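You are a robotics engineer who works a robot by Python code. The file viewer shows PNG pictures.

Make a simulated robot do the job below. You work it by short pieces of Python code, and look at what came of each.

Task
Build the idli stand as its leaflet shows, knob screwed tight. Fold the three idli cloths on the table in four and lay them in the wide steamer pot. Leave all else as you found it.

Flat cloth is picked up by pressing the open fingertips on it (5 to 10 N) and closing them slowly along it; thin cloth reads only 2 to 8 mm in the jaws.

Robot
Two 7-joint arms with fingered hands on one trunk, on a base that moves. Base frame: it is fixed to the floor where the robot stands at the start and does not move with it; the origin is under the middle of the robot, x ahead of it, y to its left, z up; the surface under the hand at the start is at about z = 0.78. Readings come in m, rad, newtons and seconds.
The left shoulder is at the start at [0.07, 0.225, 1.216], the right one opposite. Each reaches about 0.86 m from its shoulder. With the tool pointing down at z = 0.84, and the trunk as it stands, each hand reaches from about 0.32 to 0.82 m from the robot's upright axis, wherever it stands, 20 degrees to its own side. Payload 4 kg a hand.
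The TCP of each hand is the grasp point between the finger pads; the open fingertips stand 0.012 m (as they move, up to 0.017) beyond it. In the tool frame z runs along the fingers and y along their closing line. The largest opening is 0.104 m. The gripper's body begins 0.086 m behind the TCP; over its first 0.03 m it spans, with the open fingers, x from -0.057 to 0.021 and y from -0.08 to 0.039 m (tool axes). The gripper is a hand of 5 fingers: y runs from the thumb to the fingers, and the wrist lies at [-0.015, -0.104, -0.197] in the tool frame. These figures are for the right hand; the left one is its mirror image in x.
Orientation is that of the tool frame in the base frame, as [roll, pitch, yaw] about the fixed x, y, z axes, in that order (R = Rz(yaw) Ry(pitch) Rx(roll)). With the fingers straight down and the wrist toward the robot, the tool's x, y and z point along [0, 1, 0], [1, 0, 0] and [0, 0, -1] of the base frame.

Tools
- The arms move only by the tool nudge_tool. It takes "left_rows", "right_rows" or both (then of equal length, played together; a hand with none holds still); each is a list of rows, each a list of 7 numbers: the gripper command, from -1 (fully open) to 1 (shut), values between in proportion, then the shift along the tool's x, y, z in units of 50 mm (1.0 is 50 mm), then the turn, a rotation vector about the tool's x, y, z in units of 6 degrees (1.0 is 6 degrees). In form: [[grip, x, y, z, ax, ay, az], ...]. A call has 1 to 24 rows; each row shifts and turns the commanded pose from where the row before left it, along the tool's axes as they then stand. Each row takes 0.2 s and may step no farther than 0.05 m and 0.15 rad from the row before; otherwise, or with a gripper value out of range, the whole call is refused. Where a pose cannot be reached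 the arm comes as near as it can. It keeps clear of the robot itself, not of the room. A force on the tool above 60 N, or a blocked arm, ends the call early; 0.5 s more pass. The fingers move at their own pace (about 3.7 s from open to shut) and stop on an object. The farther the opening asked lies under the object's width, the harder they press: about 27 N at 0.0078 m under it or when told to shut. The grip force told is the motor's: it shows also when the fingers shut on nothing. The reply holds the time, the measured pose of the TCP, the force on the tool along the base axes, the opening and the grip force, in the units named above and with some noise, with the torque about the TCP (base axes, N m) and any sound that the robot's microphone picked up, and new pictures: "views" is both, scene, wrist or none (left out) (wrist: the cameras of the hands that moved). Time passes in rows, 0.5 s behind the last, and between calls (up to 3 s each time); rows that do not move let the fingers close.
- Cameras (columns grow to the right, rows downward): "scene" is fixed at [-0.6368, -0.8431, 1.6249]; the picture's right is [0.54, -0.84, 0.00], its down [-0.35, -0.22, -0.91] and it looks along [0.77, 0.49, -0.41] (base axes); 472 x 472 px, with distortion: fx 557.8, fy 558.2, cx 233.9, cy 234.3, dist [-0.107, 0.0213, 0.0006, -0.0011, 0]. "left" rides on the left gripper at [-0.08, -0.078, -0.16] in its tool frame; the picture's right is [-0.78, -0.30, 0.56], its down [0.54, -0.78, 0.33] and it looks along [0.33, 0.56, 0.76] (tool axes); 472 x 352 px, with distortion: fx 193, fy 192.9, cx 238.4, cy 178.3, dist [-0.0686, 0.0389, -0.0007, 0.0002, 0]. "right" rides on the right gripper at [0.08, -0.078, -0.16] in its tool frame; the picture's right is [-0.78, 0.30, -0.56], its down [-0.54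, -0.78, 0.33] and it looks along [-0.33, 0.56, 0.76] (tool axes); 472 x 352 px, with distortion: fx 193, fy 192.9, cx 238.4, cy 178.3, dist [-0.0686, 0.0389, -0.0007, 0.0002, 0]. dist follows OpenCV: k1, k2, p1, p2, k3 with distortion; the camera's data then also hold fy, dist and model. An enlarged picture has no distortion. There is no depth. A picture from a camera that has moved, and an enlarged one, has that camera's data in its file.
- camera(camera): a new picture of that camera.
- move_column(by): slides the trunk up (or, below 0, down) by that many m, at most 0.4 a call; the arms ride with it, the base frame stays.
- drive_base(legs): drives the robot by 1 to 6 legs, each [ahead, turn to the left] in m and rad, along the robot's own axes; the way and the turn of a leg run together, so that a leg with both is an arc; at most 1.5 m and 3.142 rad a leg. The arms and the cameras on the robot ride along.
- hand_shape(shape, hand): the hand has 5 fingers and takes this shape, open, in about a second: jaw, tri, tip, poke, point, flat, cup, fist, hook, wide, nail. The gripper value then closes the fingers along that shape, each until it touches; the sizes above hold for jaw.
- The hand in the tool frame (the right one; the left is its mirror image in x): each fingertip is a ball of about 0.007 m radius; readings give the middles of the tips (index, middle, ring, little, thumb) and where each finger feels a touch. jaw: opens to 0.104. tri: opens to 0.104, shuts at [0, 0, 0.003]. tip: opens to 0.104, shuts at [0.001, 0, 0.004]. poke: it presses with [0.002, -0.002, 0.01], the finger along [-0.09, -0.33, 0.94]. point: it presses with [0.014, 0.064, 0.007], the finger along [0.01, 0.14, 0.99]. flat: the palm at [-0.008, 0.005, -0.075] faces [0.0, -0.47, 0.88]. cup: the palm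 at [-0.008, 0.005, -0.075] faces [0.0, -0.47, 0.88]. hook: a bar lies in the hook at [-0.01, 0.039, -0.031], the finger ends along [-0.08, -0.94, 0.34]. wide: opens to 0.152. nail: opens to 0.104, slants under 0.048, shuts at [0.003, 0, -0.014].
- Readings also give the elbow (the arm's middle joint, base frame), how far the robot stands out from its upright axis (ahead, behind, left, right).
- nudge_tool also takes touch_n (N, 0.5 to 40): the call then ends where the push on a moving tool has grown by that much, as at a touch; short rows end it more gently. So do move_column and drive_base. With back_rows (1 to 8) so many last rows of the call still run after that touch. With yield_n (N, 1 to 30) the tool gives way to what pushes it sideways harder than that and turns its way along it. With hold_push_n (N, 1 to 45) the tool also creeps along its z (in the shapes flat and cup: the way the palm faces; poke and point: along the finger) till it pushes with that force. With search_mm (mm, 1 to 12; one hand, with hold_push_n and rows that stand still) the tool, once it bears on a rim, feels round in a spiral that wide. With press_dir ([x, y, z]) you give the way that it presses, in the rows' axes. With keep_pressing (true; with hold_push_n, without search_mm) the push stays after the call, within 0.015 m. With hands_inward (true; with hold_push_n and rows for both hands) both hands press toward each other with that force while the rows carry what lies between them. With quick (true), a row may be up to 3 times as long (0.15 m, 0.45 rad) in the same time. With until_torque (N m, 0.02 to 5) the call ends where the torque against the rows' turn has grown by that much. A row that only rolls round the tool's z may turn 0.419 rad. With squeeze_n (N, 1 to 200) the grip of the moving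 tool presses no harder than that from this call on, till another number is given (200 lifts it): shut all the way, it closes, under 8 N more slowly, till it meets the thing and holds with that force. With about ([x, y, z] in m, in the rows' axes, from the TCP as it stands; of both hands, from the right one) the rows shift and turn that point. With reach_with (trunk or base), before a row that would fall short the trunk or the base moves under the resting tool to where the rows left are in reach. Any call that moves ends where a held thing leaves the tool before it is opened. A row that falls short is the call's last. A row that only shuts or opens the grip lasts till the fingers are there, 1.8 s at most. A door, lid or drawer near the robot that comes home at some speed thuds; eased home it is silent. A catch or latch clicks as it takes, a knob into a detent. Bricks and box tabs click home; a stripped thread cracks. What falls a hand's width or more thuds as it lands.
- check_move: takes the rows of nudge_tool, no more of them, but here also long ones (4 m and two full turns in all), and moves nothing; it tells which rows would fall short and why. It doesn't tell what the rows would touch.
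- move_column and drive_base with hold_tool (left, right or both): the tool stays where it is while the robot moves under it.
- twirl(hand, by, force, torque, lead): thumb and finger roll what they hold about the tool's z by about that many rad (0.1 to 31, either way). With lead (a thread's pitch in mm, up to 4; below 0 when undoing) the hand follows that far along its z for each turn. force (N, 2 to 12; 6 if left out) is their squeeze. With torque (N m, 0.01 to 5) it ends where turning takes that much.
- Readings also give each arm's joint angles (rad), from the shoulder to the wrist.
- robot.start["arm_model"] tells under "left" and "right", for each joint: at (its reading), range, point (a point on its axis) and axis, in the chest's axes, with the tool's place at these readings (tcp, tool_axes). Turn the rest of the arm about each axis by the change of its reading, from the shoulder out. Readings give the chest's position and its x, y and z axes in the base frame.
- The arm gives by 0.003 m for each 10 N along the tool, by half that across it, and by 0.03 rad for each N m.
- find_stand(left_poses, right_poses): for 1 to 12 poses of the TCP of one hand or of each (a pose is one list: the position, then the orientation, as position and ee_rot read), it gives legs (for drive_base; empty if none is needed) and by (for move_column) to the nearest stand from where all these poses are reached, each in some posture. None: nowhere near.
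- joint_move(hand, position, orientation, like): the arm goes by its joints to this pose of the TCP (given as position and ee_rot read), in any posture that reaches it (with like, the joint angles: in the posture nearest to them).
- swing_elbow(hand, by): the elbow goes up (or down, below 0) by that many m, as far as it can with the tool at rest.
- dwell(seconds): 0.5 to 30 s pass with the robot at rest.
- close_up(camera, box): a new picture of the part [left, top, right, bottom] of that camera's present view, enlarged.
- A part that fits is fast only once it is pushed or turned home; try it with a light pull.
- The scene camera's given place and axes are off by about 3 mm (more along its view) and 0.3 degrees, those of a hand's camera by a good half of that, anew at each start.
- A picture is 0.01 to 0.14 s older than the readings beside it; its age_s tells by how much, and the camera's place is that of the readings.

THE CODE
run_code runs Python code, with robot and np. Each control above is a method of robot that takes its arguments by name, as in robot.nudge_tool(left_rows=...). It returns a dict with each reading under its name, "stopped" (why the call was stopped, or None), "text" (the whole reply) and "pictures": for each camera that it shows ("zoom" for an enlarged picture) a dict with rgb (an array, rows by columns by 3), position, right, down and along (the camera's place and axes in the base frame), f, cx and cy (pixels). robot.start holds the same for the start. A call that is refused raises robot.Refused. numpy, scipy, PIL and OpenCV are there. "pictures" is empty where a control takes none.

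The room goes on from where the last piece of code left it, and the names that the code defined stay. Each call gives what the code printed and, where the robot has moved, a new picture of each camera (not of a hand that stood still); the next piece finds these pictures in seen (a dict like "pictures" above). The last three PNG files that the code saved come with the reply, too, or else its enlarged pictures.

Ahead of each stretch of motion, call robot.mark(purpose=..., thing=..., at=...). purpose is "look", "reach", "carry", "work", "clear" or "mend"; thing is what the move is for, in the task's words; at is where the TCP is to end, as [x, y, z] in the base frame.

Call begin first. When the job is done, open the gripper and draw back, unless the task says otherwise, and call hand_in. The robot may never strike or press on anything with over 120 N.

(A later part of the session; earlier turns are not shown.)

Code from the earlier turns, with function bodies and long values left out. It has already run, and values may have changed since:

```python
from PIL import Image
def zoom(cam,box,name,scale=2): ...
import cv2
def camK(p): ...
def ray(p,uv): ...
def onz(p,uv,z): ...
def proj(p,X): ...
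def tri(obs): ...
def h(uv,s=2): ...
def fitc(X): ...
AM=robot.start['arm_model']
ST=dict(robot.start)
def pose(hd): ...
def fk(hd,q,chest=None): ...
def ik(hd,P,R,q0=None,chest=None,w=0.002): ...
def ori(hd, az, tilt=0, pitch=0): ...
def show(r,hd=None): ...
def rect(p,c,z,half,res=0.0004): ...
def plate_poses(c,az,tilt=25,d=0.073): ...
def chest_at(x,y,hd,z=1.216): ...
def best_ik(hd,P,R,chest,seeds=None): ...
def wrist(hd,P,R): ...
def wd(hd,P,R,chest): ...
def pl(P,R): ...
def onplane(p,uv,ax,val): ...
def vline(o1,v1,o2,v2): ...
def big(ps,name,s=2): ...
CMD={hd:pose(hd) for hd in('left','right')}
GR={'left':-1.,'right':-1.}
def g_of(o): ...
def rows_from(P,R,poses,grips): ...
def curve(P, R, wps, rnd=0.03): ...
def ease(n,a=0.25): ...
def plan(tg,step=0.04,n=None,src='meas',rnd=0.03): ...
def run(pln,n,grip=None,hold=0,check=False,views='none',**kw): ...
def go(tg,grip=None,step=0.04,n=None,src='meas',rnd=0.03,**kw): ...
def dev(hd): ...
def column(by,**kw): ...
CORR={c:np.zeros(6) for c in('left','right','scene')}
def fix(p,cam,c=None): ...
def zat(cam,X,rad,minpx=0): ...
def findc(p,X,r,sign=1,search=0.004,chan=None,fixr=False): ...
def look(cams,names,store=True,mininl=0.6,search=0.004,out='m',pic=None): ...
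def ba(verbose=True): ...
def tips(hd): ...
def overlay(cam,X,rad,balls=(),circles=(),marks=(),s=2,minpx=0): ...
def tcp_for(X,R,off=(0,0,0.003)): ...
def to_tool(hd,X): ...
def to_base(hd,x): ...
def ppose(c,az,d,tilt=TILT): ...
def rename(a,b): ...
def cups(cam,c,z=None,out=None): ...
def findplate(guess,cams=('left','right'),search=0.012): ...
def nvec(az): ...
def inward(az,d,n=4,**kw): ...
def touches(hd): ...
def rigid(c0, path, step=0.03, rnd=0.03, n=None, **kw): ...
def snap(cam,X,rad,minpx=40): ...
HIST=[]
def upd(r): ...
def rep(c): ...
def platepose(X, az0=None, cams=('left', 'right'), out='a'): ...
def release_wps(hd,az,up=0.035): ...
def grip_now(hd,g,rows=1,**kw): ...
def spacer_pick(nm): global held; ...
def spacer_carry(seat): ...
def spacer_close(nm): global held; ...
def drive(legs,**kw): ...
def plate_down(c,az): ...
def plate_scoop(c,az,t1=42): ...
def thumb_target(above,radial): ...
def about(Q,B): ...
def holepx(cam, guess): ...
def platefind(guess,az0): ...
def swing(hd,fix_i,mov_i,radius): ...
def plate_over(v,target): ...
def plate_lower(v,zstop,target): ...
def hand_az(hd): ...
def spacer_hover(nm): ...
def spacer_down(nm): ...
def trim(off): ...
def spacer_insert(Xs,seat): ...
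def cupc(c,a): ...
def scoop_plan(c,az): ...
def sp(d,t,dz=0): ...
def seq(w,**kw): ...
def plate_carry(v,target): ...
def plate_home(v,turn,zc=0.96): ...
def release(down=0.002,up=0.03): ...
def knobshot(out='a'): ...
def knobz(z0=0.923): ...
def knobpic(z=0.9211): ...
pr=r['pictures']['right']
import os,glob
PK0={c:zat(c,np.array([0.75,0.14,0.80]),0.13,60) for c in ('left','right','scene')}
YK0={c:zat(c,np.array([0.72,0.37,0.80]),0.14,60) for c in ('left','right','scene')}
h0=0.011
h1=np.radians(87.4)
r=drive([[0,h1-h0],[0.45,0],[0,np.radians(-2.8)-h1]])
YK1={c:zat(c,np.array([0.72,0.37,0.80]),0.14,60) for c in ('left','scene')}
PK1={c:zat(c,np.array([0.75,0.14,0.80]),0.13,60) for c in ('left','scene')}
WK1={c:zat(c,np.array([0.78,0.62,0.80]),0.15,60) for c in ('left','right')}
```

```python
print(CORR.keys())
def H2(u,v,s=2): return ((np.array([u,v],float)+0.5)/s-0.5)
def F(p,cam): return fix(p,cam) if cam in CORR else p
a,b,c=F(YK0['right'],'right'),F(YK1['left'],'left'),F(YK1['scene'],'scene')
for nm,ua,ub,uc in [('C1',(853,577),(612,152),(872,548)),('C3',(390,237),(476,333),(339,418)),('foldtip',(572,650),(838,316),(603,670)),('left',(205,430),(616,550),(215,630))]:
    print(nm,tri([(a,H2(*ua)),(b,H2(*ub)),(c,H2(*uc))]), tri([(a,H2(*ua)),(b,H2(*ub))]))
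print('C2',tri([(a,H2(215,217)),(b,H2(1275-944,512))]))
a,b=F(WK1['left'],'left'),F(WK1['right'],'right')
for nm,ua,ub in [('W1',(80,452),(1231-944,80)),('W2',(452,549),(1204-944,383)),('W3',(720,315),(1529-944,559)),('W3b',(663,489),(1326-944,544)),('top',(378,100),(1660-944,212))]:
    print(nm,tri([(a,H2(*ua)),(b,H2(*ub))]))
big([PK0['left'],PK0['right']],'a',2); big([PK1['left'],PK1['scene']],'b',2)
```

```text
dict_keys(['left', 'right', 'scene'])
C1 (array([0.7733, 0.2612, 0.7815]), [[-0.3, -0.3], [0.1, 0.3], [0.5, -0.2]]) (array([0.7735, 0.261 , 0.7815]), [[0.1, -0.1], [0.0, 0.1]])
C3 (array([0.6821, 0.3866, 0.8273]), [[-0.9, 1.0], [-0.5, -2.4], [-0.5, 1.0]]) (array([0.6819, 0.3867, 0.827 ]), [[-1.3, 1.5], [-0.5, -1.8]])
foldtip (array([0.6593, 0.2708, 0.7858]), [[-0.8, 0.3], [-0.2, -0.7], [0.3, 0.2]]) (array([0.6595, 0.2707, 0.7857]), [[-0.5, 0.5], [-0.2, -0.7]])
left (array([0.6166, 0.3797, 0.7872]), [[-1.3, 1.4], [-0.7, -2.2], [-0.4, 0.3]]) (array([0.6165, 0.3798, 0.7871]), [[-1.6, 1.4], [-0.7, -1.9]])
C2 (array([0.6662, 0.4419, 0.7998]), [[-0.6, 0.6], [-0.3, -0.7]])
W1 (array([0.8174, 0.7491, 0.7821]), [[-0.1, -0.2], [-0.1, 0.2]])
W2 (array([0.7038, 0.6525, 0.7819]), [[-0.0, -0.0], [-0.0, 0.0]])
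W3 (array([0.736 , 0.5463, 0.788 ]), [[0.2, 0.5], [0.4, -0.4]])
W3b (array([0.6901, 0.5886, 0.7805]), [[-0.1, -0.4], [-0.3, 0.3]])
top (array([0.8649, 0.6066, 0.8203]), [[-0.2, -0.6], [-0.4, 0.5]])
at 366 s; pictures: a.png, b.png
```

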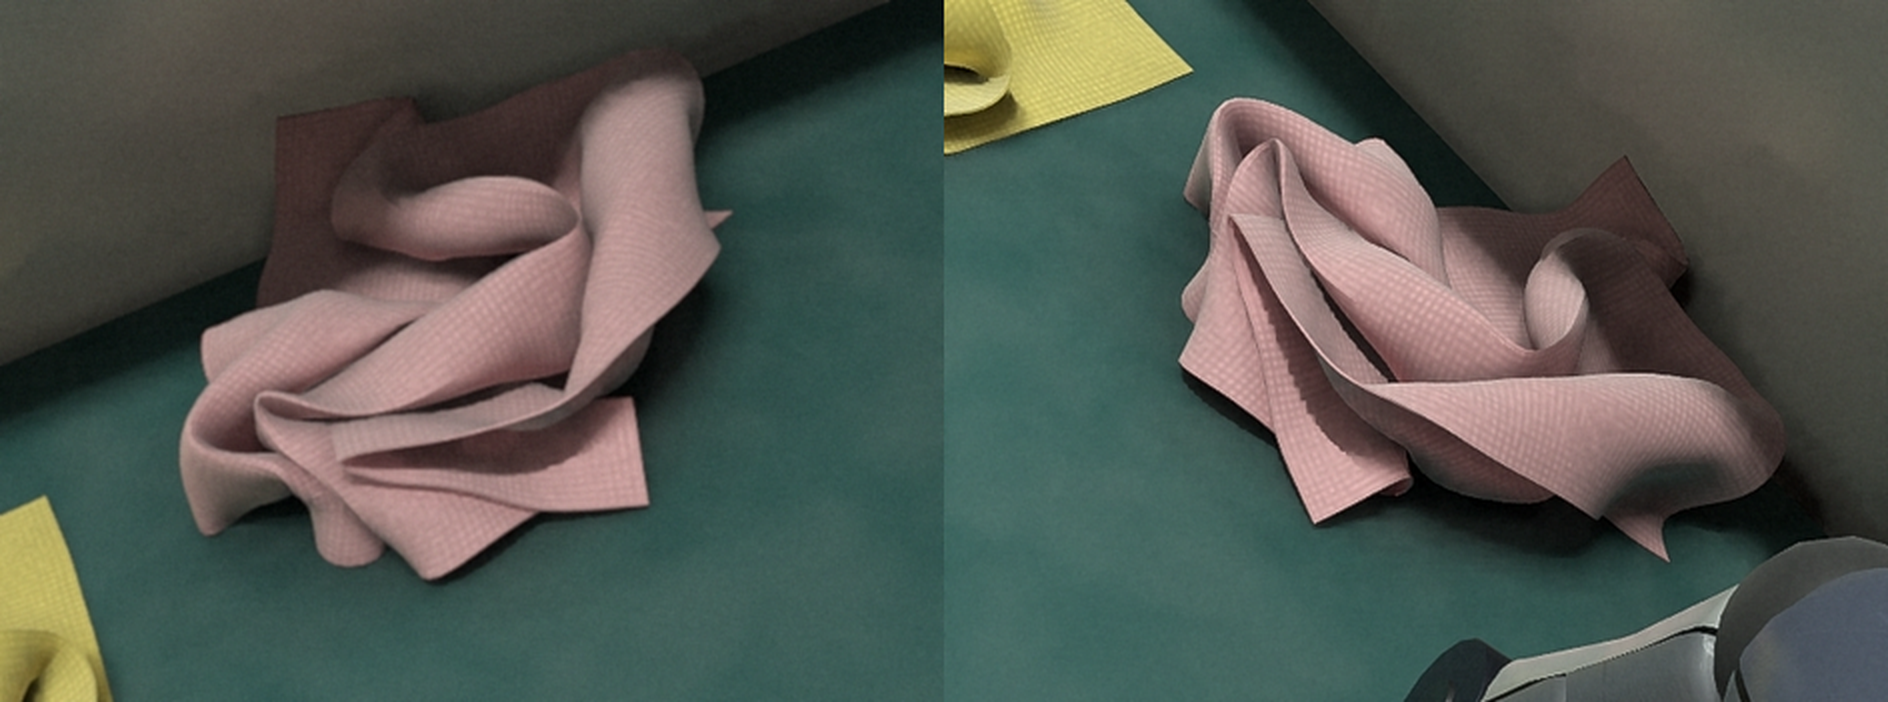

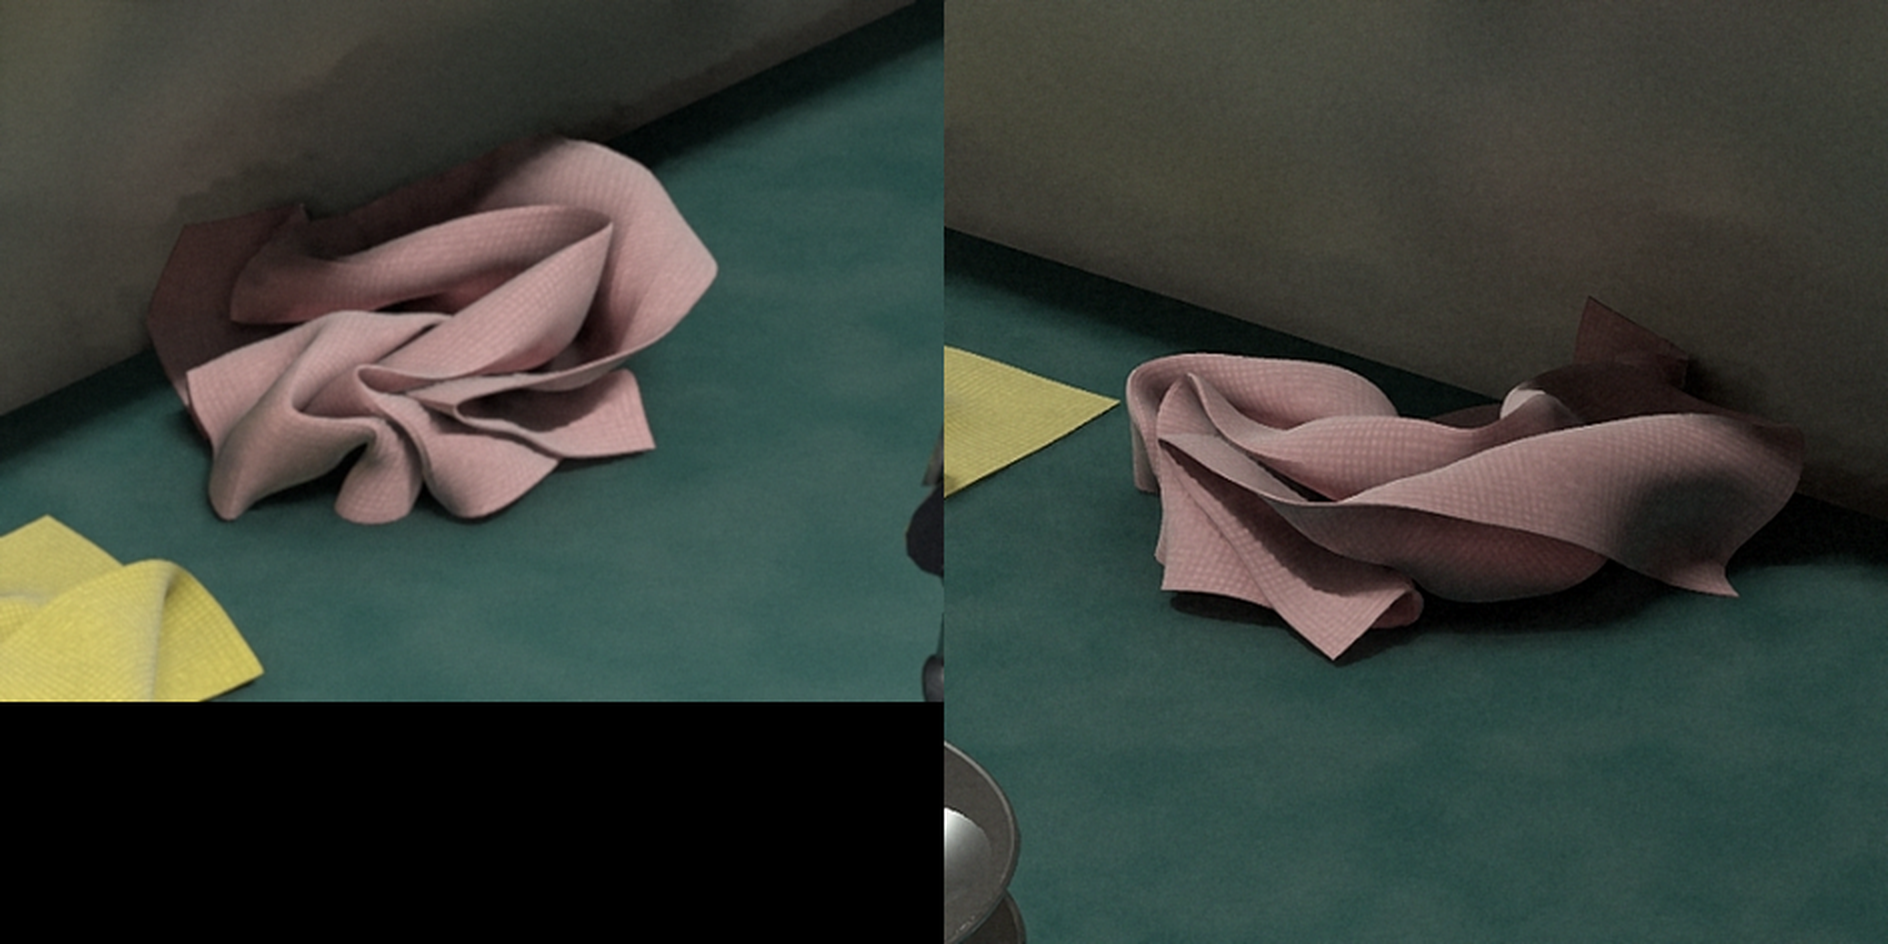

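```python
print(AM['right']['range'],AM['left']['range'])
STAND=np.array([0.3485,0.057])
def seg_clear(hd,q,chest=None):
    P,R,pts=fk(hd,q,chest); out=[]
    for a,b,rad in ((pts[1],pts[3],0.06),(pts[3],pts[5],0.055)):
        S=a+(b-a)*np.linspace(0,1,15)[:,None]
        dr=np.maximum(np.linalg.norm(S[:,:2]-STAND,axis=1)-0.078,0); dz=np.maximum(S[:,2]-0.92,0)
        out.append(np.hypot(dr,dz).min()-rad)
    return min(out)
def test(hd,P,R,cz):
    ch=chest_at(0.02,0.446,-2.8,cz); q,e,m=best_ik(hd,np.array(P),R,ch)
    el=fk(hd,q,ch)[2][3]
    print(hd,np.round(P,3),'cz',cz,'err %.4f marg %.2f'%(e,m),'q',q.round(2),'elbow',el.round(2),'clear %.2f'%seg_clear(hd,q,ch))
for cz in (1.24,1.19):
    for az,t in ((40,0),(40,-15),(0,0),(85,-25),(85,0)):
        print(az,t,end=' '); test('right',[0.752,0.286,0.792],ori('right',az,t),cz)
    test('right',[0.38,0.30,0.795],ori('right',0,10),cz)
    test('right',[0.38,0.30,0.795],ori('right',40,10),cz)
    test('right',[0.42,0.30,1.10],ori('right',0,10,45),cz)
    test('left',[0.68,0.39,0.82],ori('left',-30,0),cz)
```

```text
[[-1.15192, 2.96706], [-0.40143, 2.56563], [-2.56563, 2.56563], [0.03491, 2.51327], [-2.86234, 2.86234], [-2.00713, 2.00713], [-3.00197, 3.00197]] [[-1.15192, 2.96706], [-0.40143, 2.56563], [-2.56563, 2.56563], [0.03491, 2.51327], [-2.86234, 2.86234], [-2.00713, 2.00713], [-3.00197, 3.00197]]
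40 0 right [0.752 0.286 0.792] cz 1.24 err 0.0089 marg 0.10 q [ 1.11  0.   -0.56  0.14  1.09 -0.75 -0.99] elbow [0.38 0.21 1.11] clear 0.14
40 -15 right [0.752 0.286 0.792] cz 1.24 err 0.0000 marg 0.55 q [ 1.03  0.17 -1.12  0.59  1.04 -0.62 -0.49] elbow [0.36 0.17 1.08] clear 0.10
0 0 right [0.752 0.286 0.792] cz 1.24 err 0.0000 marg 0.54 q [ 1.04  0.14 -1.18  0.59  0.68 -0.72  0.57] elbow [0.37 0.18 1.08] clear 0.11
85 -25 right [0.752 0.286 0.792] cz 1.24 err 0.0073 marg 0.11 q [ 1.1   0.05 -0.82  0.14  1.62 -0.87 -2.06] elbow [0.38 0.2  1.1 ] clear 0.12
85 0 right [0.752 0.286 0.792] cz 1.24 err 0.0580 marg 0.09 q [ 1.16  0.04 -0.95  0.13  1.61 -1.04 -1.73] elbow [0.39 0.2  1.12] clear 0.14
right [0.38  0.3   0.795] cz 1.24 err 0.0000 marg 0.30 q [ 0.08  0.79 -0.91  2.21  0.03 -1.13  1.17] elbow [ 0.1  -0.01  1.  ] clear 0.06
right [0.38  0.3   0.795] cz 1.24 err 0.0000 marg 0.43 q [ 0.28  0.93 -0.96  2.08  0.75 -0.78  0.28] elbow [ 0.14 -0.04  1.04] clear 0.03
right [0.42 0.3  1.1 ] cz 1.24 err 0.0717 marg 0.00 q [-0.41 -0.09 -0.2   2.51  0.09 -0.48 -0.1 ] elbow [-0.03  0.26  0.93] clear 0.16
left [0.68 0.39 0.82] cz 1.24 err 0.0000 marg 0.53 q [ 1.02  0.13 -1.28  0.98  0.73 -0.83  0.46] elbow [0.39 0.68 1.07] clear 0.35
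40 0 right [0.752 0.286 0.792] cz 1.19 err 0.0001 marg 0.36 q [ 1.14  0.13 -0.95  0.4   1.33 -0.85 -0.75] elbow [0.38 0.18 1.06] clear 0.09
40 -15 right [0.752 0.286 0.792] cz 1.19 err 0.0000 marg 0.66 q [ 1.06  0.25 -1.12  0.79  0.96 -0.74 -0.35] elbow [0.36 0.14 1.04] clear 0.06
0 0 right [0.752 0.286 0.792] cz 1.19 err 0.0000 marg 0.63 q [ 1.08  0.22 -1.18  0.8   0.68 -0.87  0.63] elbow [0.37 0.15 1.04] clear 0.07
85 -25 right [0.752 0.286 0.792] cz 1.19 err 0.0001 marg 0.43 q [ 1.07  0.16 -0.81  0.46  1.46 -0.95 -1.79] elbow [0.37 0.16 1.05] clear 0.07
85 0 right [0.752 0.286 0.792] cz 1.19 err 0.0463 marg 0.09 q [ 1.24  0.05 -1.01  0.13  1.67 -1.14 -1.68] elbow [0.39 0.2  1.09] clear 0.13
right [0.38  0.3   0.795] cz 1.19 err 0.0000 marg 0.17 q [ 0.23  0.85 -0.97  2.35  0.12 -1.27  1.23] elbow [ 0.13 -0.02  0.97] clear 0.04
right [0.38  0.3   0.795] cz 1.19 err 0.0000 marg 0.31 q [ 0.39  1.   -0.98  2.2   0.8  -0.85  0.37] elbow [ 0.15 -0.05  1.02] clear 0.02
right [0.42 0.3  1.1 ] cz 1.19 err 0.0918 marg 0.00 q [ 1.6   0.82 -1.42  2.51  0.54 -1.6   1.57] elbow [ 0.31 -0.02  1.2 ] clear 0.22
left [0.68 0.39 0.82] cz 1.19 err 0.0000 marg 0.57 q [ 1.09  0.17 -1.29  1.1   0.77 -0.93  0.5 ] elbow [0.4  0.69 1.04] clear 0.35
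at 366 s; pictures: none, as the robot has not moved
```

```python
robot.mark(purpose='reach',thing='yellow idli cloth',at=[0.70,0.28,0.86])
r=upd(robot.swing_elbow(hand='right',by=0.10)); print(r['right_elbow'],r['right_joint angles'])
r=column(-0.085); print('clear',seg_clear('right',ST['right_joint angles']))
r=upd(robot.hand_shape(shape='tip',hand='right')); GR['right']=-1
r=go({'right':[(np.array([0.70,0.275,0.862]),ori('right',40,-8))],'left':[(np.array([0.60,0.50,0.895]),ori('left',-30,20))]},grip={'right':g_of(0.03),'left':g_of(0.04)})
show(r); print('clear',seg_clear('right',ST['right_joint angles']))
YK2={c:zat(c,np.array([0.70,0.36,0.80]),0.12,60) for c in ('left','right')}
big([p for p in YK2.values() if p is not None],'a',2)
```

```text
[0.283, -0.002, 1.175] [0.981, 0.742, -1.466, 2.251, 0.553, -1.11, 1.255]
clear 0.1104715715988169
t 372.2 stopped None
left pos [0.6003, 0.5, 0.8946] rot [-3.14, 0.344, 1.05] F [-0.8, -1.4, 0.4] T [-0.04, -0.26, -0.08] open 0.0389 ff 0.0 elbow [0.317, 0.823, 1.038] q [0.778, 0.579, -0.873, 1.585, 1.063, -1.025, 0.332]
right pos [0.7, 0.2742, 0.862] rot [-3.14, 0.138, 2.266] F [0.9, -1.4, 0.6] T [0.17, -0.11, 0.15] open 0.031 ff 0.0 elbow [0.355, 0.061, 1.14] q [1.258, 0.504, -1.571, 1.14, 1.286, -0.668, -0.075]
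   left joints allow a turn about the tool's z of [1.745, -2.793]
   right joints allow a turn about the tool's z of [2.094, -0.873]
clear 0.1393430087126313
at 372 s; pictures: scene, right, left, a.png
```

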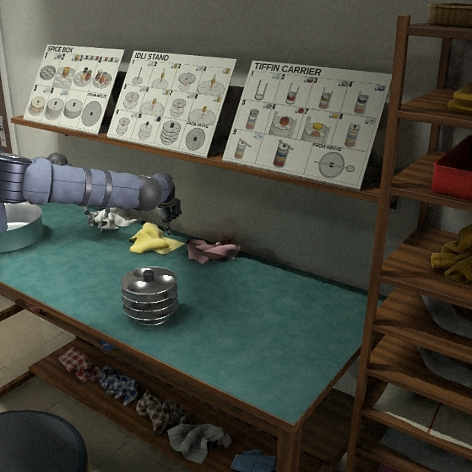

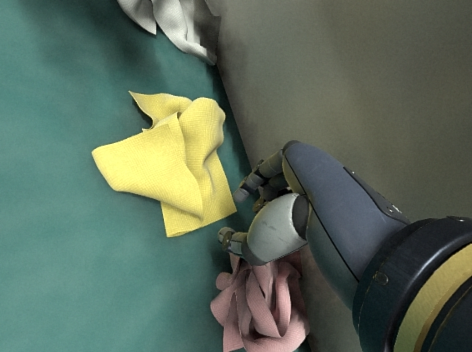

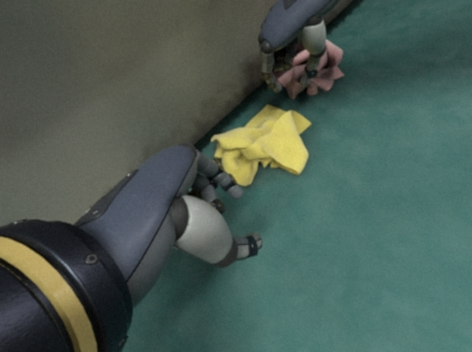

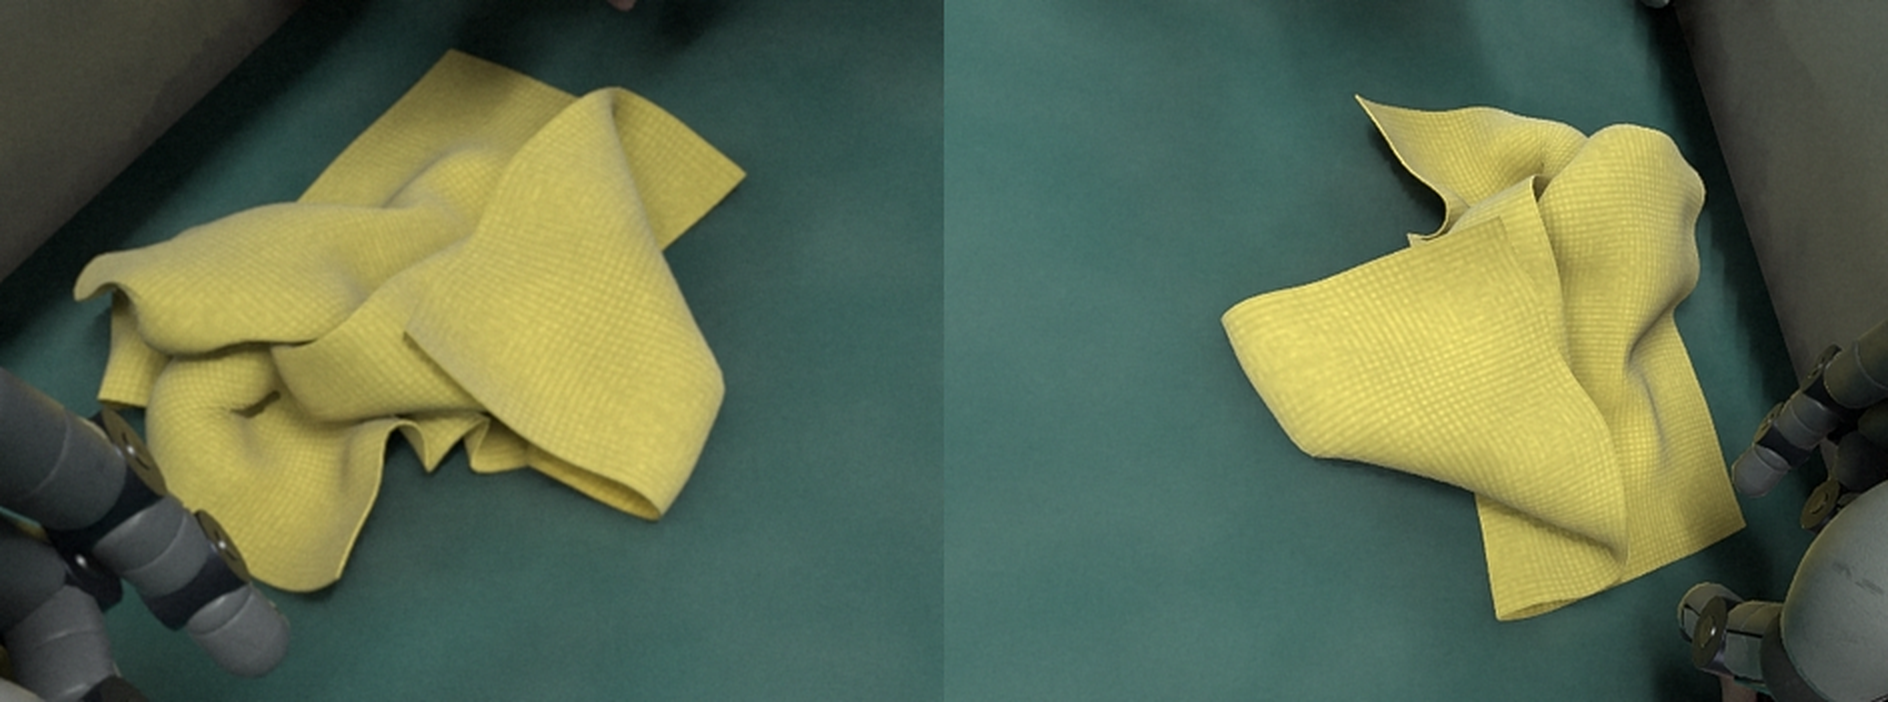

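```python
A1={c:zat(c,np.array([0.680,0.375,0.82]),0.045,50) for c in ('left','right')}
big(list(A1.values()),'a',2)
A2={c:zat(c,np.array([0.69,0.295,0.80]),0.045,50) for c in ('scene','right')}
big(list(A2.values()),'b',2)
```

```text
at 372 s; pictures: a.png, b.png
```

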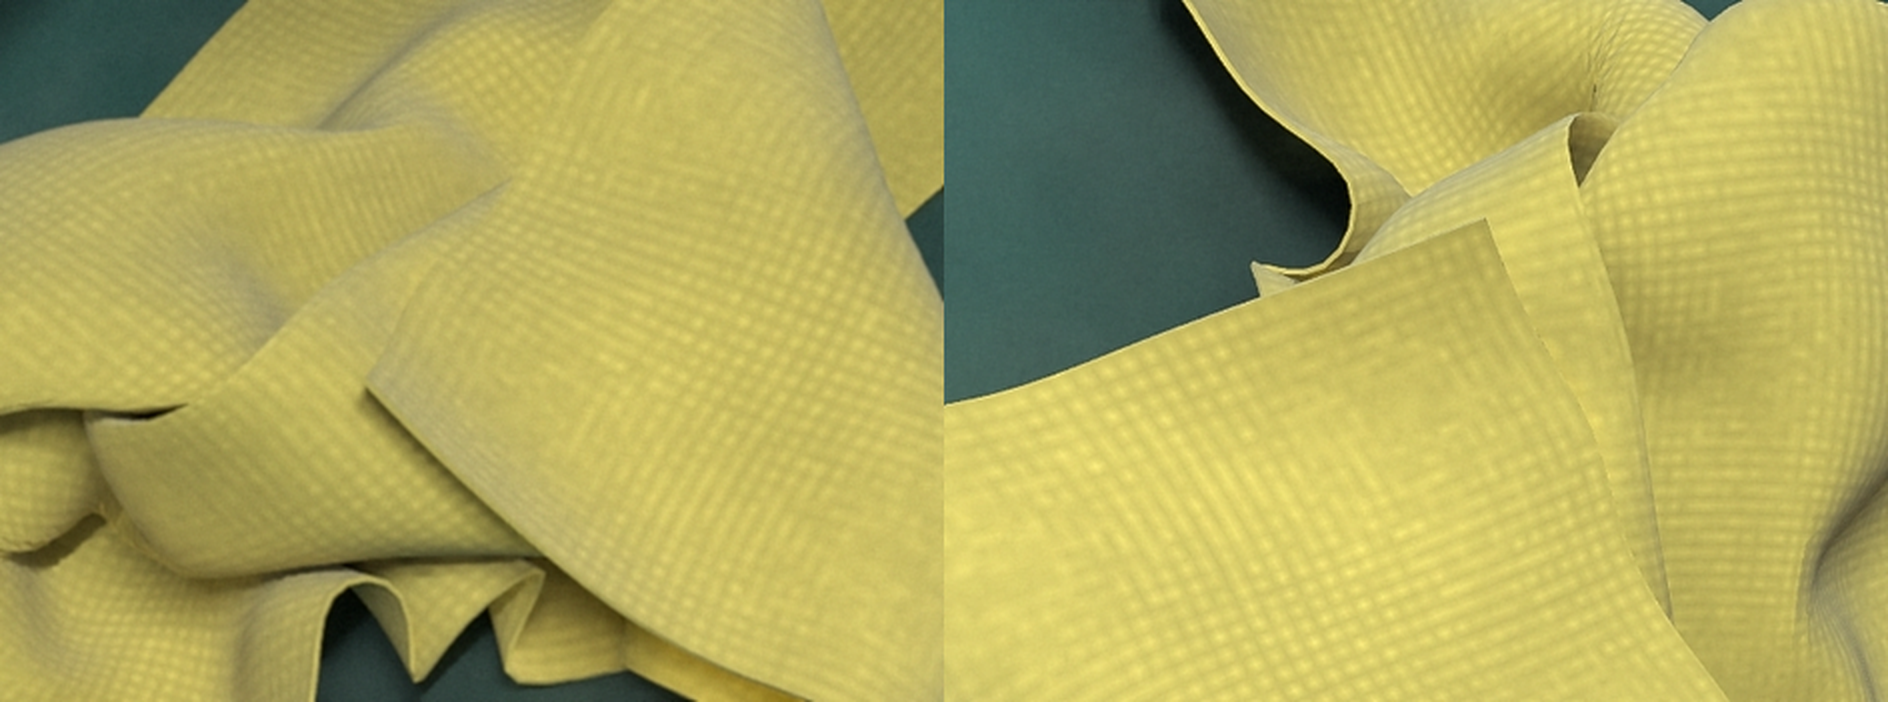

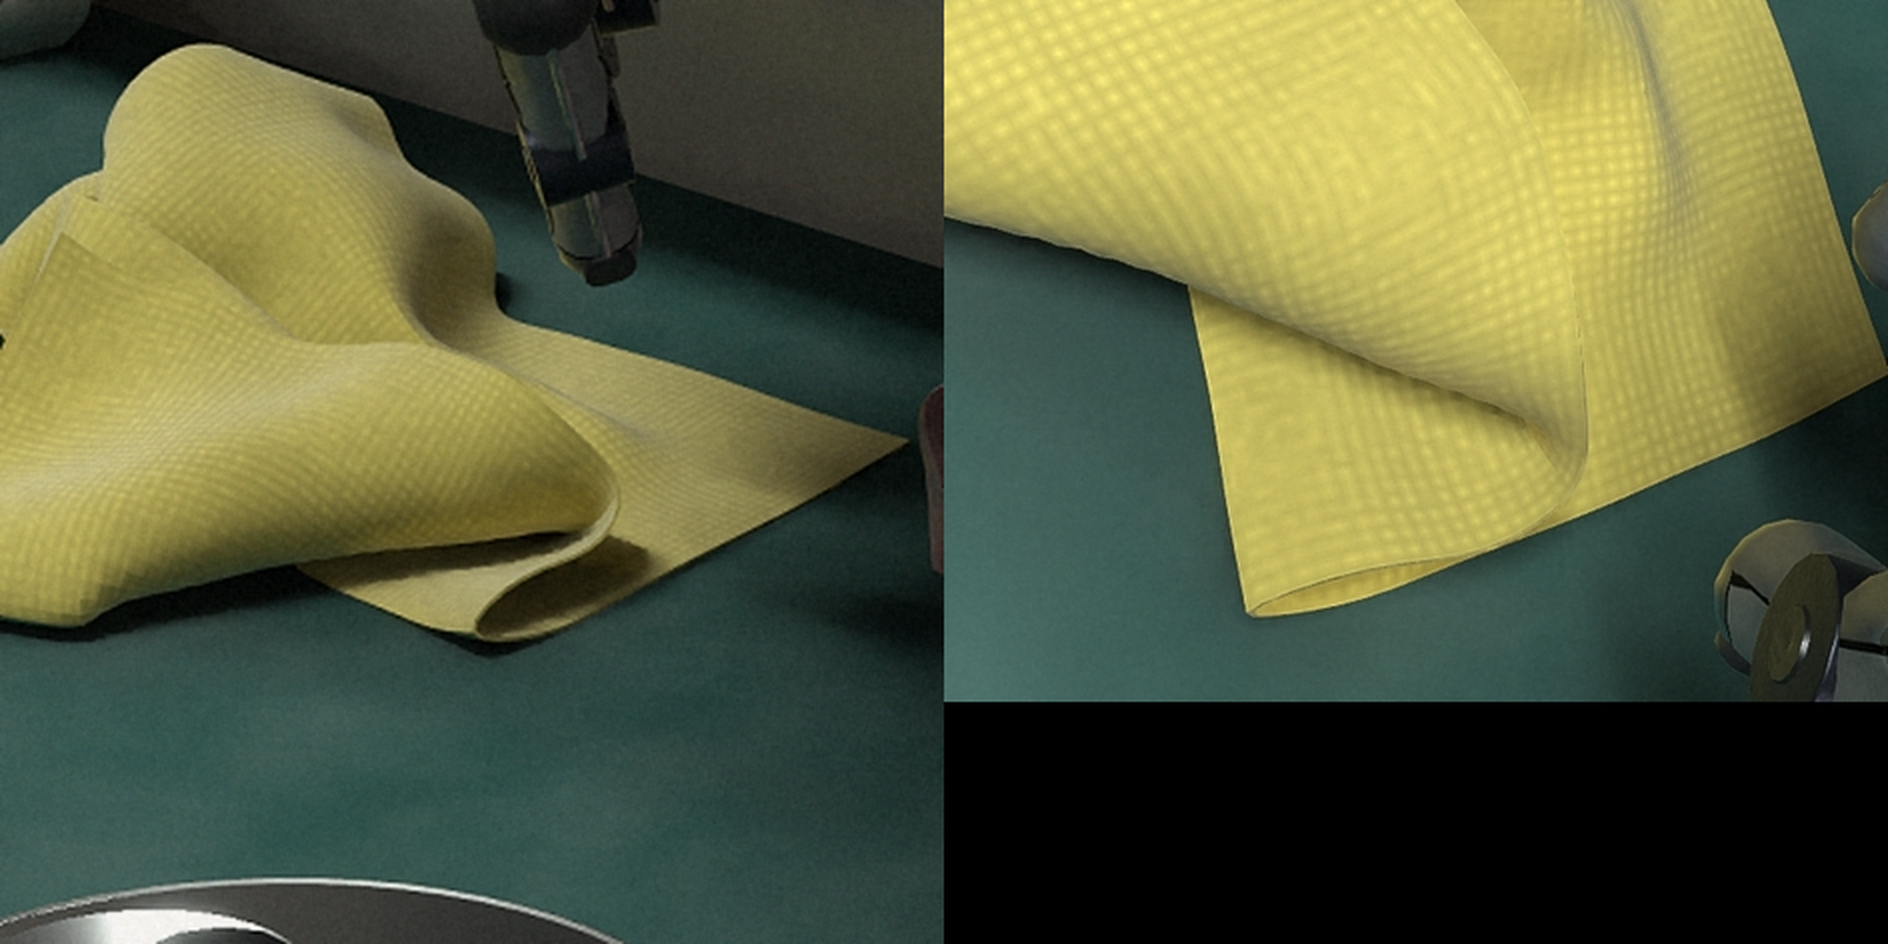

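```python
def unit(az): return np.array([np.cos(np.radians(az)),np.sin(np.radians(az)),0.])
def press_close(hd,F=7,sq=8,pre=3,nclose=7,post=2):
    P,R=pose(hd); g0=GR[hd]
    gs=[g0]*pre+list(np.linspace(g0,1,nclose+1)[1:])+[1.0]*post
    r=upd(robot.nudge_tool(**{hd+'_rows':[[float(g),0,0,0,0,0,0] for g in gs]},hold_push_n=F,press_dir=list(map(float,R.T@[0,0,-1.])),squeeze_n=sq,views='none'))
    GR[hd]=1.0; CMD[hd]=pose(hd); return r
def brief(r,hds=('left','right')):
    for hd in hds: print(hd,np.round(r[hd+'_position'],4),'F',r[hd+'_contact_force'],'open',r[hd+'_opening'],'ff',r[hd+'_finger_force'],'el',r[hd+'_elbow'],r.get(hd+'_touch'))
    print('t',r['time_s'],'stop',r['stopped'],'clear %.3f'%seg_clear('right',ST['right_joint angles']),{k:v for k,v in r.items() if k not in robot.start and k not in('pictures','text') and not k.endswith('_touch') and 'allow' not in k})
C1=np.array([0.7734,0.2611,0.7815]); X=C1+0.033*unit(130); X[2]=0.793
R=ori('right',40,-15); P=tcp_for(X,R)
robot.mark(purpose='reach',thing='yellow idli cloth',at=list(map(float,P)))
r=go({'right':[(P+[-0.003,0,0.035],R),(P,R)]},step=0.025,rnd=0.02); brief(r,['right'])
r=press_close('right'); brief(r,['right']); print(tips('right')[[0,4]])
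A={c:zat(c,X,0.05,50) for c in ('scene','right','left')}
big([p for p in A.values() if p is not None],'a',1)
```

```text
right [0.7521 0.2868 0.7953] F [1.4, -2.0, -0.4] open 0.031 ff 0.1 el [0.375, 0.15, 1.101] None
t 373.7 stop None clear 0.115 {}
right [0.7525 0.2881 0.7913] F [0.7, -2.3, 2.8] open 0.0116 ff 8.0 el [0.375, 0.156, 1.098] [[0.0029, 0.0027, 0.0053], None, None, None, None]
t 376.2 stop stopped in row 9 (right hand): the held thing left the tool; the commanded pose is now the measured one clear 0.113 {'left_mean force': [-0.7, -1.81, 0.08], 'right_mean force': [1.6, -2.0, 5.17], 'stopped in row 9 (right hand)': 'the held thing left the tool; the commanded pose is now the measured one'}
[[0.7554 0.2925 0.7887]
 [0.7468 0.2849 0.7908]]
at 376 s; pictures: scene, right, a.png
```

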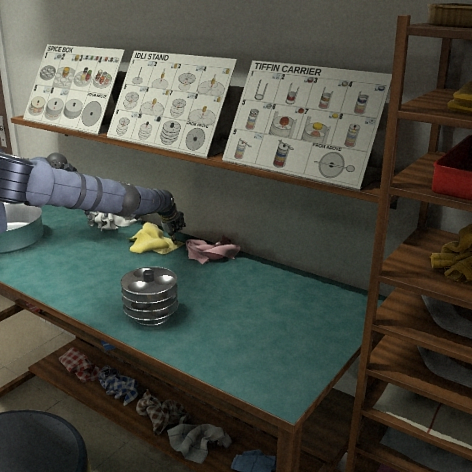

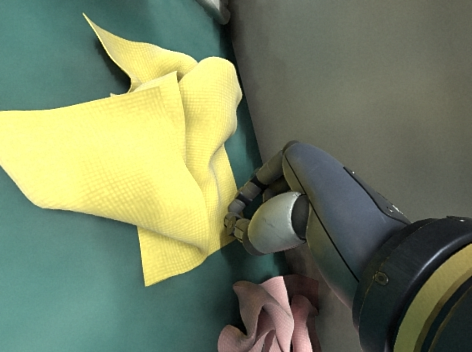

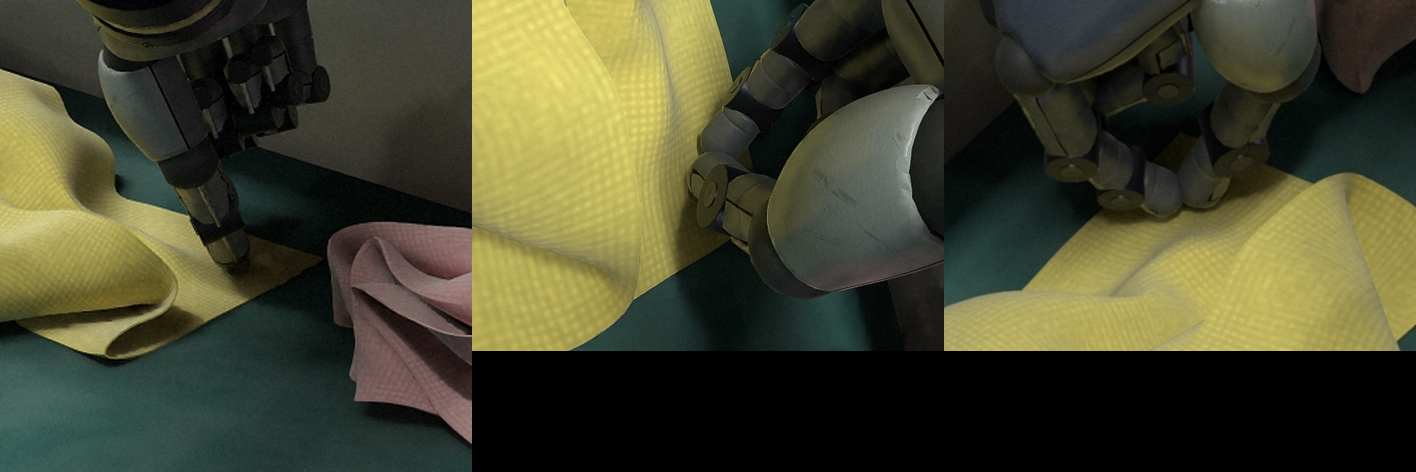

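```python
print(HIST[-1]['text'])
robot.mark(purpose='mend',thing='yellow idli cloth',at=list(map(float,P)))
X=C1+0.036*unit(130); X[2]=0.793
R=ori('right',40,-10,2.5); P=tcp_for(X,R)
r=go({'right':[(P+[0,0,0.002],R)]},n=3,grip={'right':[1.0,g_of(0.034),g_of(0.034)]},hold=4); brief(r,['right'])
def press(hds,F=7,rows=5):
    hd0=hds[0]; R=pose(hd0)[1]
    r=upd(robot.nudge_tool(**{hd+'_rows':[[float(GR[hd]),0,0,0,0,0,0]]*rows for hd in hds},hold_push_n=F,press_dir=list(map(float,R.T@[0,0,-1.])),views='none'))
    return r
r=press(['right'],8,7); brief(r,['right']); print(tips('right')[[0,4]])
A={c:zat(c,X,0.05,50) for c in ('scene','right','left')}
big([p for p in A.values() if p is not None],'a',1)
```

```text
time_s: 376.2
left_position: [0.5995, 0.5, 0.895]
left_ee_rot: [-3.141, 0.344, 1.051]
left_contact_force: [-1.0, -0.8, -0.4]
left_mean force: [-0.7, -1.81, 0.08]
left_torque: [-0.18, -0.15, -0.02]
left_opening: 0.0389
left_finger_force: 0.1
left_shape: tip
left_fingertips: [[0.0007, 0.0279, 0.0046], [0.0088, -0.0042, -0.0473], [0.0248, -0.007, -0.0552], [0.0364, -0.0093, -0.0609], [-0.0004, -0.0273, 0.0032]]
left_joint angles: [0.777, 0.581, -0.873, 1.587, 1.061, -1.023, 0.333]
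left_elbow: [0.316, 0.824, 1.038]
right_position: [0.7525, 0.2881, 0.7913]
right_ee_rot: [3.14, 0.265, 2.272]
right_contact_force: [0.7, -2.3, 2.8]
right_mean force: [1.6, -2.0, 5.17]
right_torque: [0.34, 0.04, 0.08]
right_opening: 0.0116
right_finger_force: 8.0
right_shape: tip
right_fingertips: [[0.0021, 0.005, 0.0021], [-0.0083, -0.0017, -0.0588], [-0.0246, -0.0049, -0.0644], [-0.0369, -0.0068, -0.0696], [0.0013, -0.0064, 0.0002]]
right_touch: [[0.0029, 0.0027, 0.0053], -, -, -, -]
right_joint angles: [1.148, 0.201, -1.527, 0.614, 1.325, -0.518, -0.372]
right_elbow: [0.375, 0.156, 1.098]
right joints allow a turn about the tool's z of: [0.0, 0.0]
trunk travel left (down, up): [-0.727, 0.213]
robot x, y, heading: [0.0202, 0.4468, -0.05]
stands out: [0.78, 0.27, 0.47, 0.34]
chest position: [0.0189, 0.4443, 1.2316]
chest axes: [[0.9988, -0.0483, 0.0004], [0.0483, 0.9988, 0.0], [-0.0004, 0.0, 1.0]]
stopped in row 9 (right hand): the held thing left the tool; the commanded pose is now the measured one
right [0.7501 0.2889 0.7965] F [0.9, -0.5, -0.5] open 0.033 ff 0.1 el [0.371, 0.147, 1.095] None
t 377.7 stop None clear 0.108 {'left_mean force': [-0.61, -0.71, -0.43], 'right_mean force': [0.7, -0.54, -0.31]}
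right [0.7502 0.2895 0.7939] F [0.3, -2.2, 8.1] open 0.0337 ff 0.1 el [0.372, 0.153, 1.093] [None, None, None, None, [0.0028, -0.0291, 0.0117]]
t 379.4 stop None clear 0.108 {'left_mean force': [0.0, -1.01, 0.09], 'right_mean force': [0.27, -1.58, 6.17]}
[[0.7688 0.3052 0.7911]
 [0.7321 0.2711 0.7898]]
at 379 s; pictures: scene, right, a.png
```

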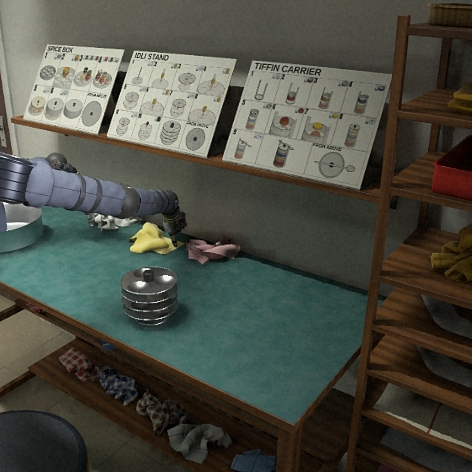

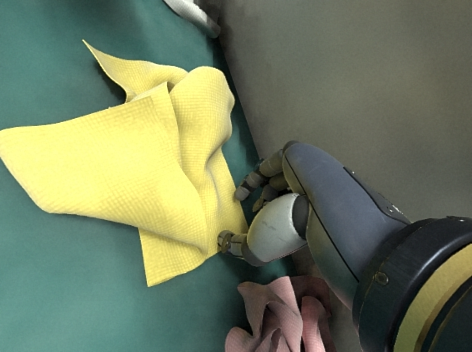

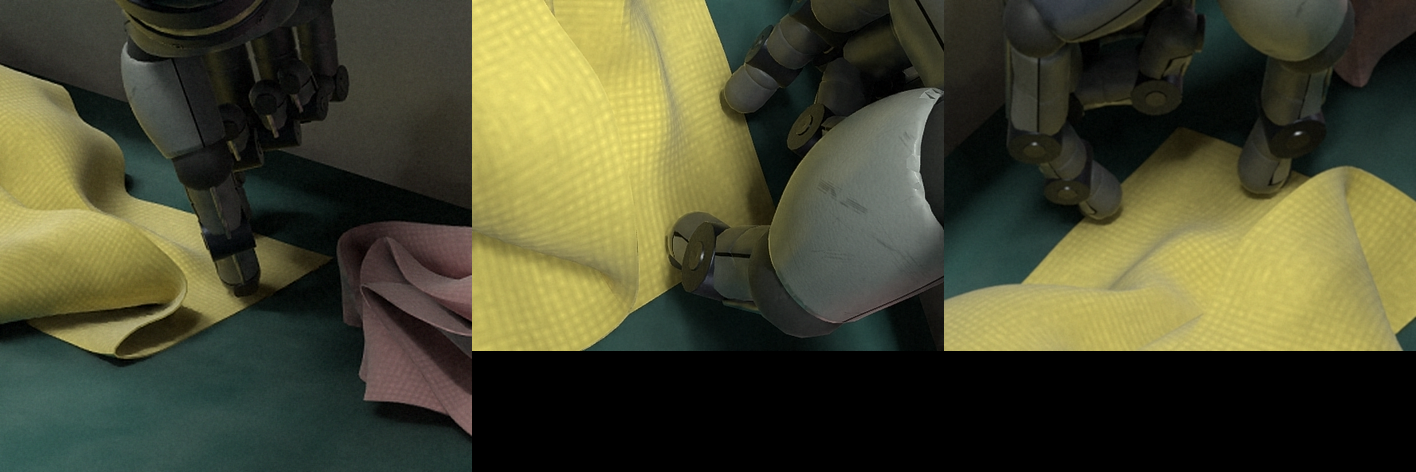

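```python
P0,R0_=pose('right'); th=tips('right')[4]; off=np.array(ST['right_fingertips'][4])
R=ori('right',40,-10,-0.5); P=th-R@off
pln,n=plan({'right':[(P,R)]},n=2)
r=run(pln,n,hold=4,hold_push_n=8,press_dir=list(map(float,R.T@[0,0,-1.]))); brief(r,['right']); print(tips('right')[[0,4]])
tc=ST.get('right_touch')
if tc and tc[0] is not None and tc[4] is not None:
    r=press_close('right',8,8,pre=1,nclose=12,post=2); brief(r,['right']); print(tips('right')[[0,4]])
A={c:zat(c,X,0.05,50) for c in ('scene','right','left')}
big([p for p in A.values() if p is not None],'a',1)
```

```text
right [0.751 0.289 0.793] F [0.3, -2.0, 7.1] open 0.033 ff 0.0 el [0.376, 0.167, 1.097] [[0.0033, 0.0255, 0.0121], None, None, None, [0.004, -0.029, 0.0126]]
t 380.9 stop None clear 0.116 {'left_mean force': [0.45, -1.6, 0.57], 'right_mean force': [-0.18, -1.6, 7.55]}
[[0.7695 0.3046 0.7892]
 [0.7326 0.2729 0.7904]]
right [0.7525 0.288  0.7908] F [2.3, -0.2, -0.3] open 0.0205 ff 8.1 el [0.377, 0.169, 1.096] None
t 382.6 stop stopped in row 5 (right hand): the held thing left the tool; the commanded pose is now the measured one clear 0.117 {'left_mean force': [0.58, -1.53, 0.51], 'right_mean force': [-0.67, -1.51, 7.48], 'stopped in row 5 (right hand)': 'the held thing left the tool; the commanded pose is now the measured one'}
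[[0.7578 0.2947 0.7893]
 [0.7444 0.2832 0.7906]]
at 383 s; pictures: scene, right, a.png
```

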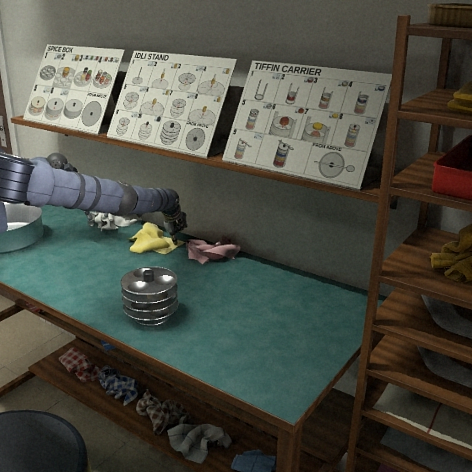

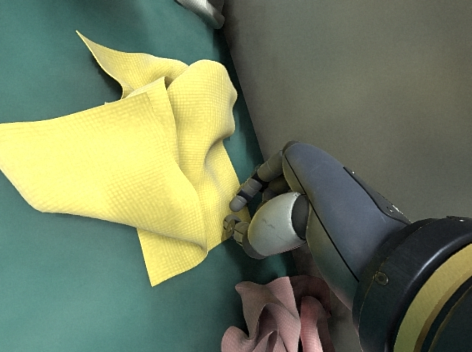

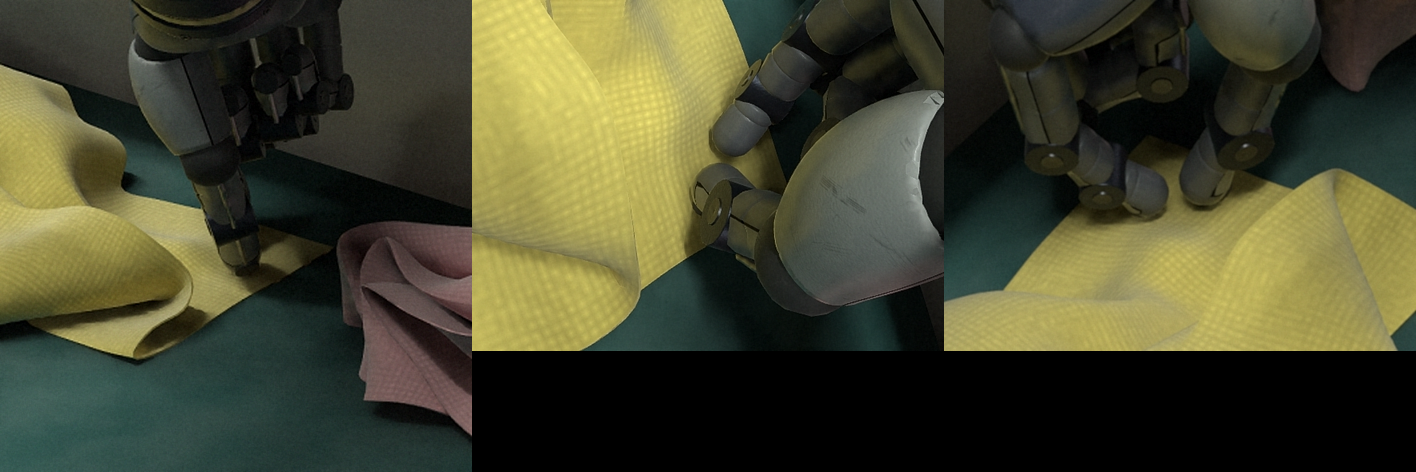

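```python
print(ST['right_fingertips'])
def topv(cam,c,half,z=0.7815,res=None,marks=(),grid=0.02,p=None):
    res=res or 2*half/700
    p=p or zat(cam,np.array([c[0],c[1],z]),half*1.2,50)
    if p is None: return np.zeros((int(2*half/res),)*2+(3,),'u1')
    p=fix(p,cam); im=np.ascontiguousarray(rect(p,c,z,half,res)); n=im.shape[0]
    px=lambda X:(int(round((c[1]-X[1])/res+(n-1)/2)),int(round((c[0]-X[0])/res+(n-1)/2)))
    if grid:
        xs=np.arange(np.ceil((c[0]-half)/grid),np.floor((c[0]+half)/grid)+1)*grid; ys=np.arange(np.ceil((c[1]-half)/grid),np.floor((c[1]+half)/grid)+1)*grid
        for x in xs:
            for y in ys: cv2.circle(im,px((x,y)),1,(255,0,0),-1)
        for x in xs: cv2.putText(im,'%.2f'%x,(0,px((x,0))[1]+4),0,0.4,(255,255,255),1)
        for y in ys: cv2.putText(im,'%.2f'%y,(px((0,y))[0]-14,10),0,0.4,(255,255,255),1)
    for m in marks: cv2.drawMarker(im,px(m),(255,0,255),markerSize=12)
    return im
def sv(ims,name='a'): Image.fromarray(np.hstack(ims)).save(name+'.png')
mk=[[0.7695,0.3046],[0.7326,0.2729],C1]
sv([topv(c,(0.745,0.295),0.06,marks=mk) for c in ('scene','left')],'a')
sv([topv('right',(0.745,0.295),0.06,marks=mk,p=YK2['right']),topv('right',(0.745,0.295),0.06,marks=mk)],'b')
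```

```text
[[0.002, 0.0084, 0.0011], [-0.0076, -0.004, -0.0573], [-0.0251, -0.0075, -0.0634], [-0.0366, -0.0067, -0.0691], [0.0016, -0.0093, 0.0]]
at 383 s; pictures: a.png, b.png
```

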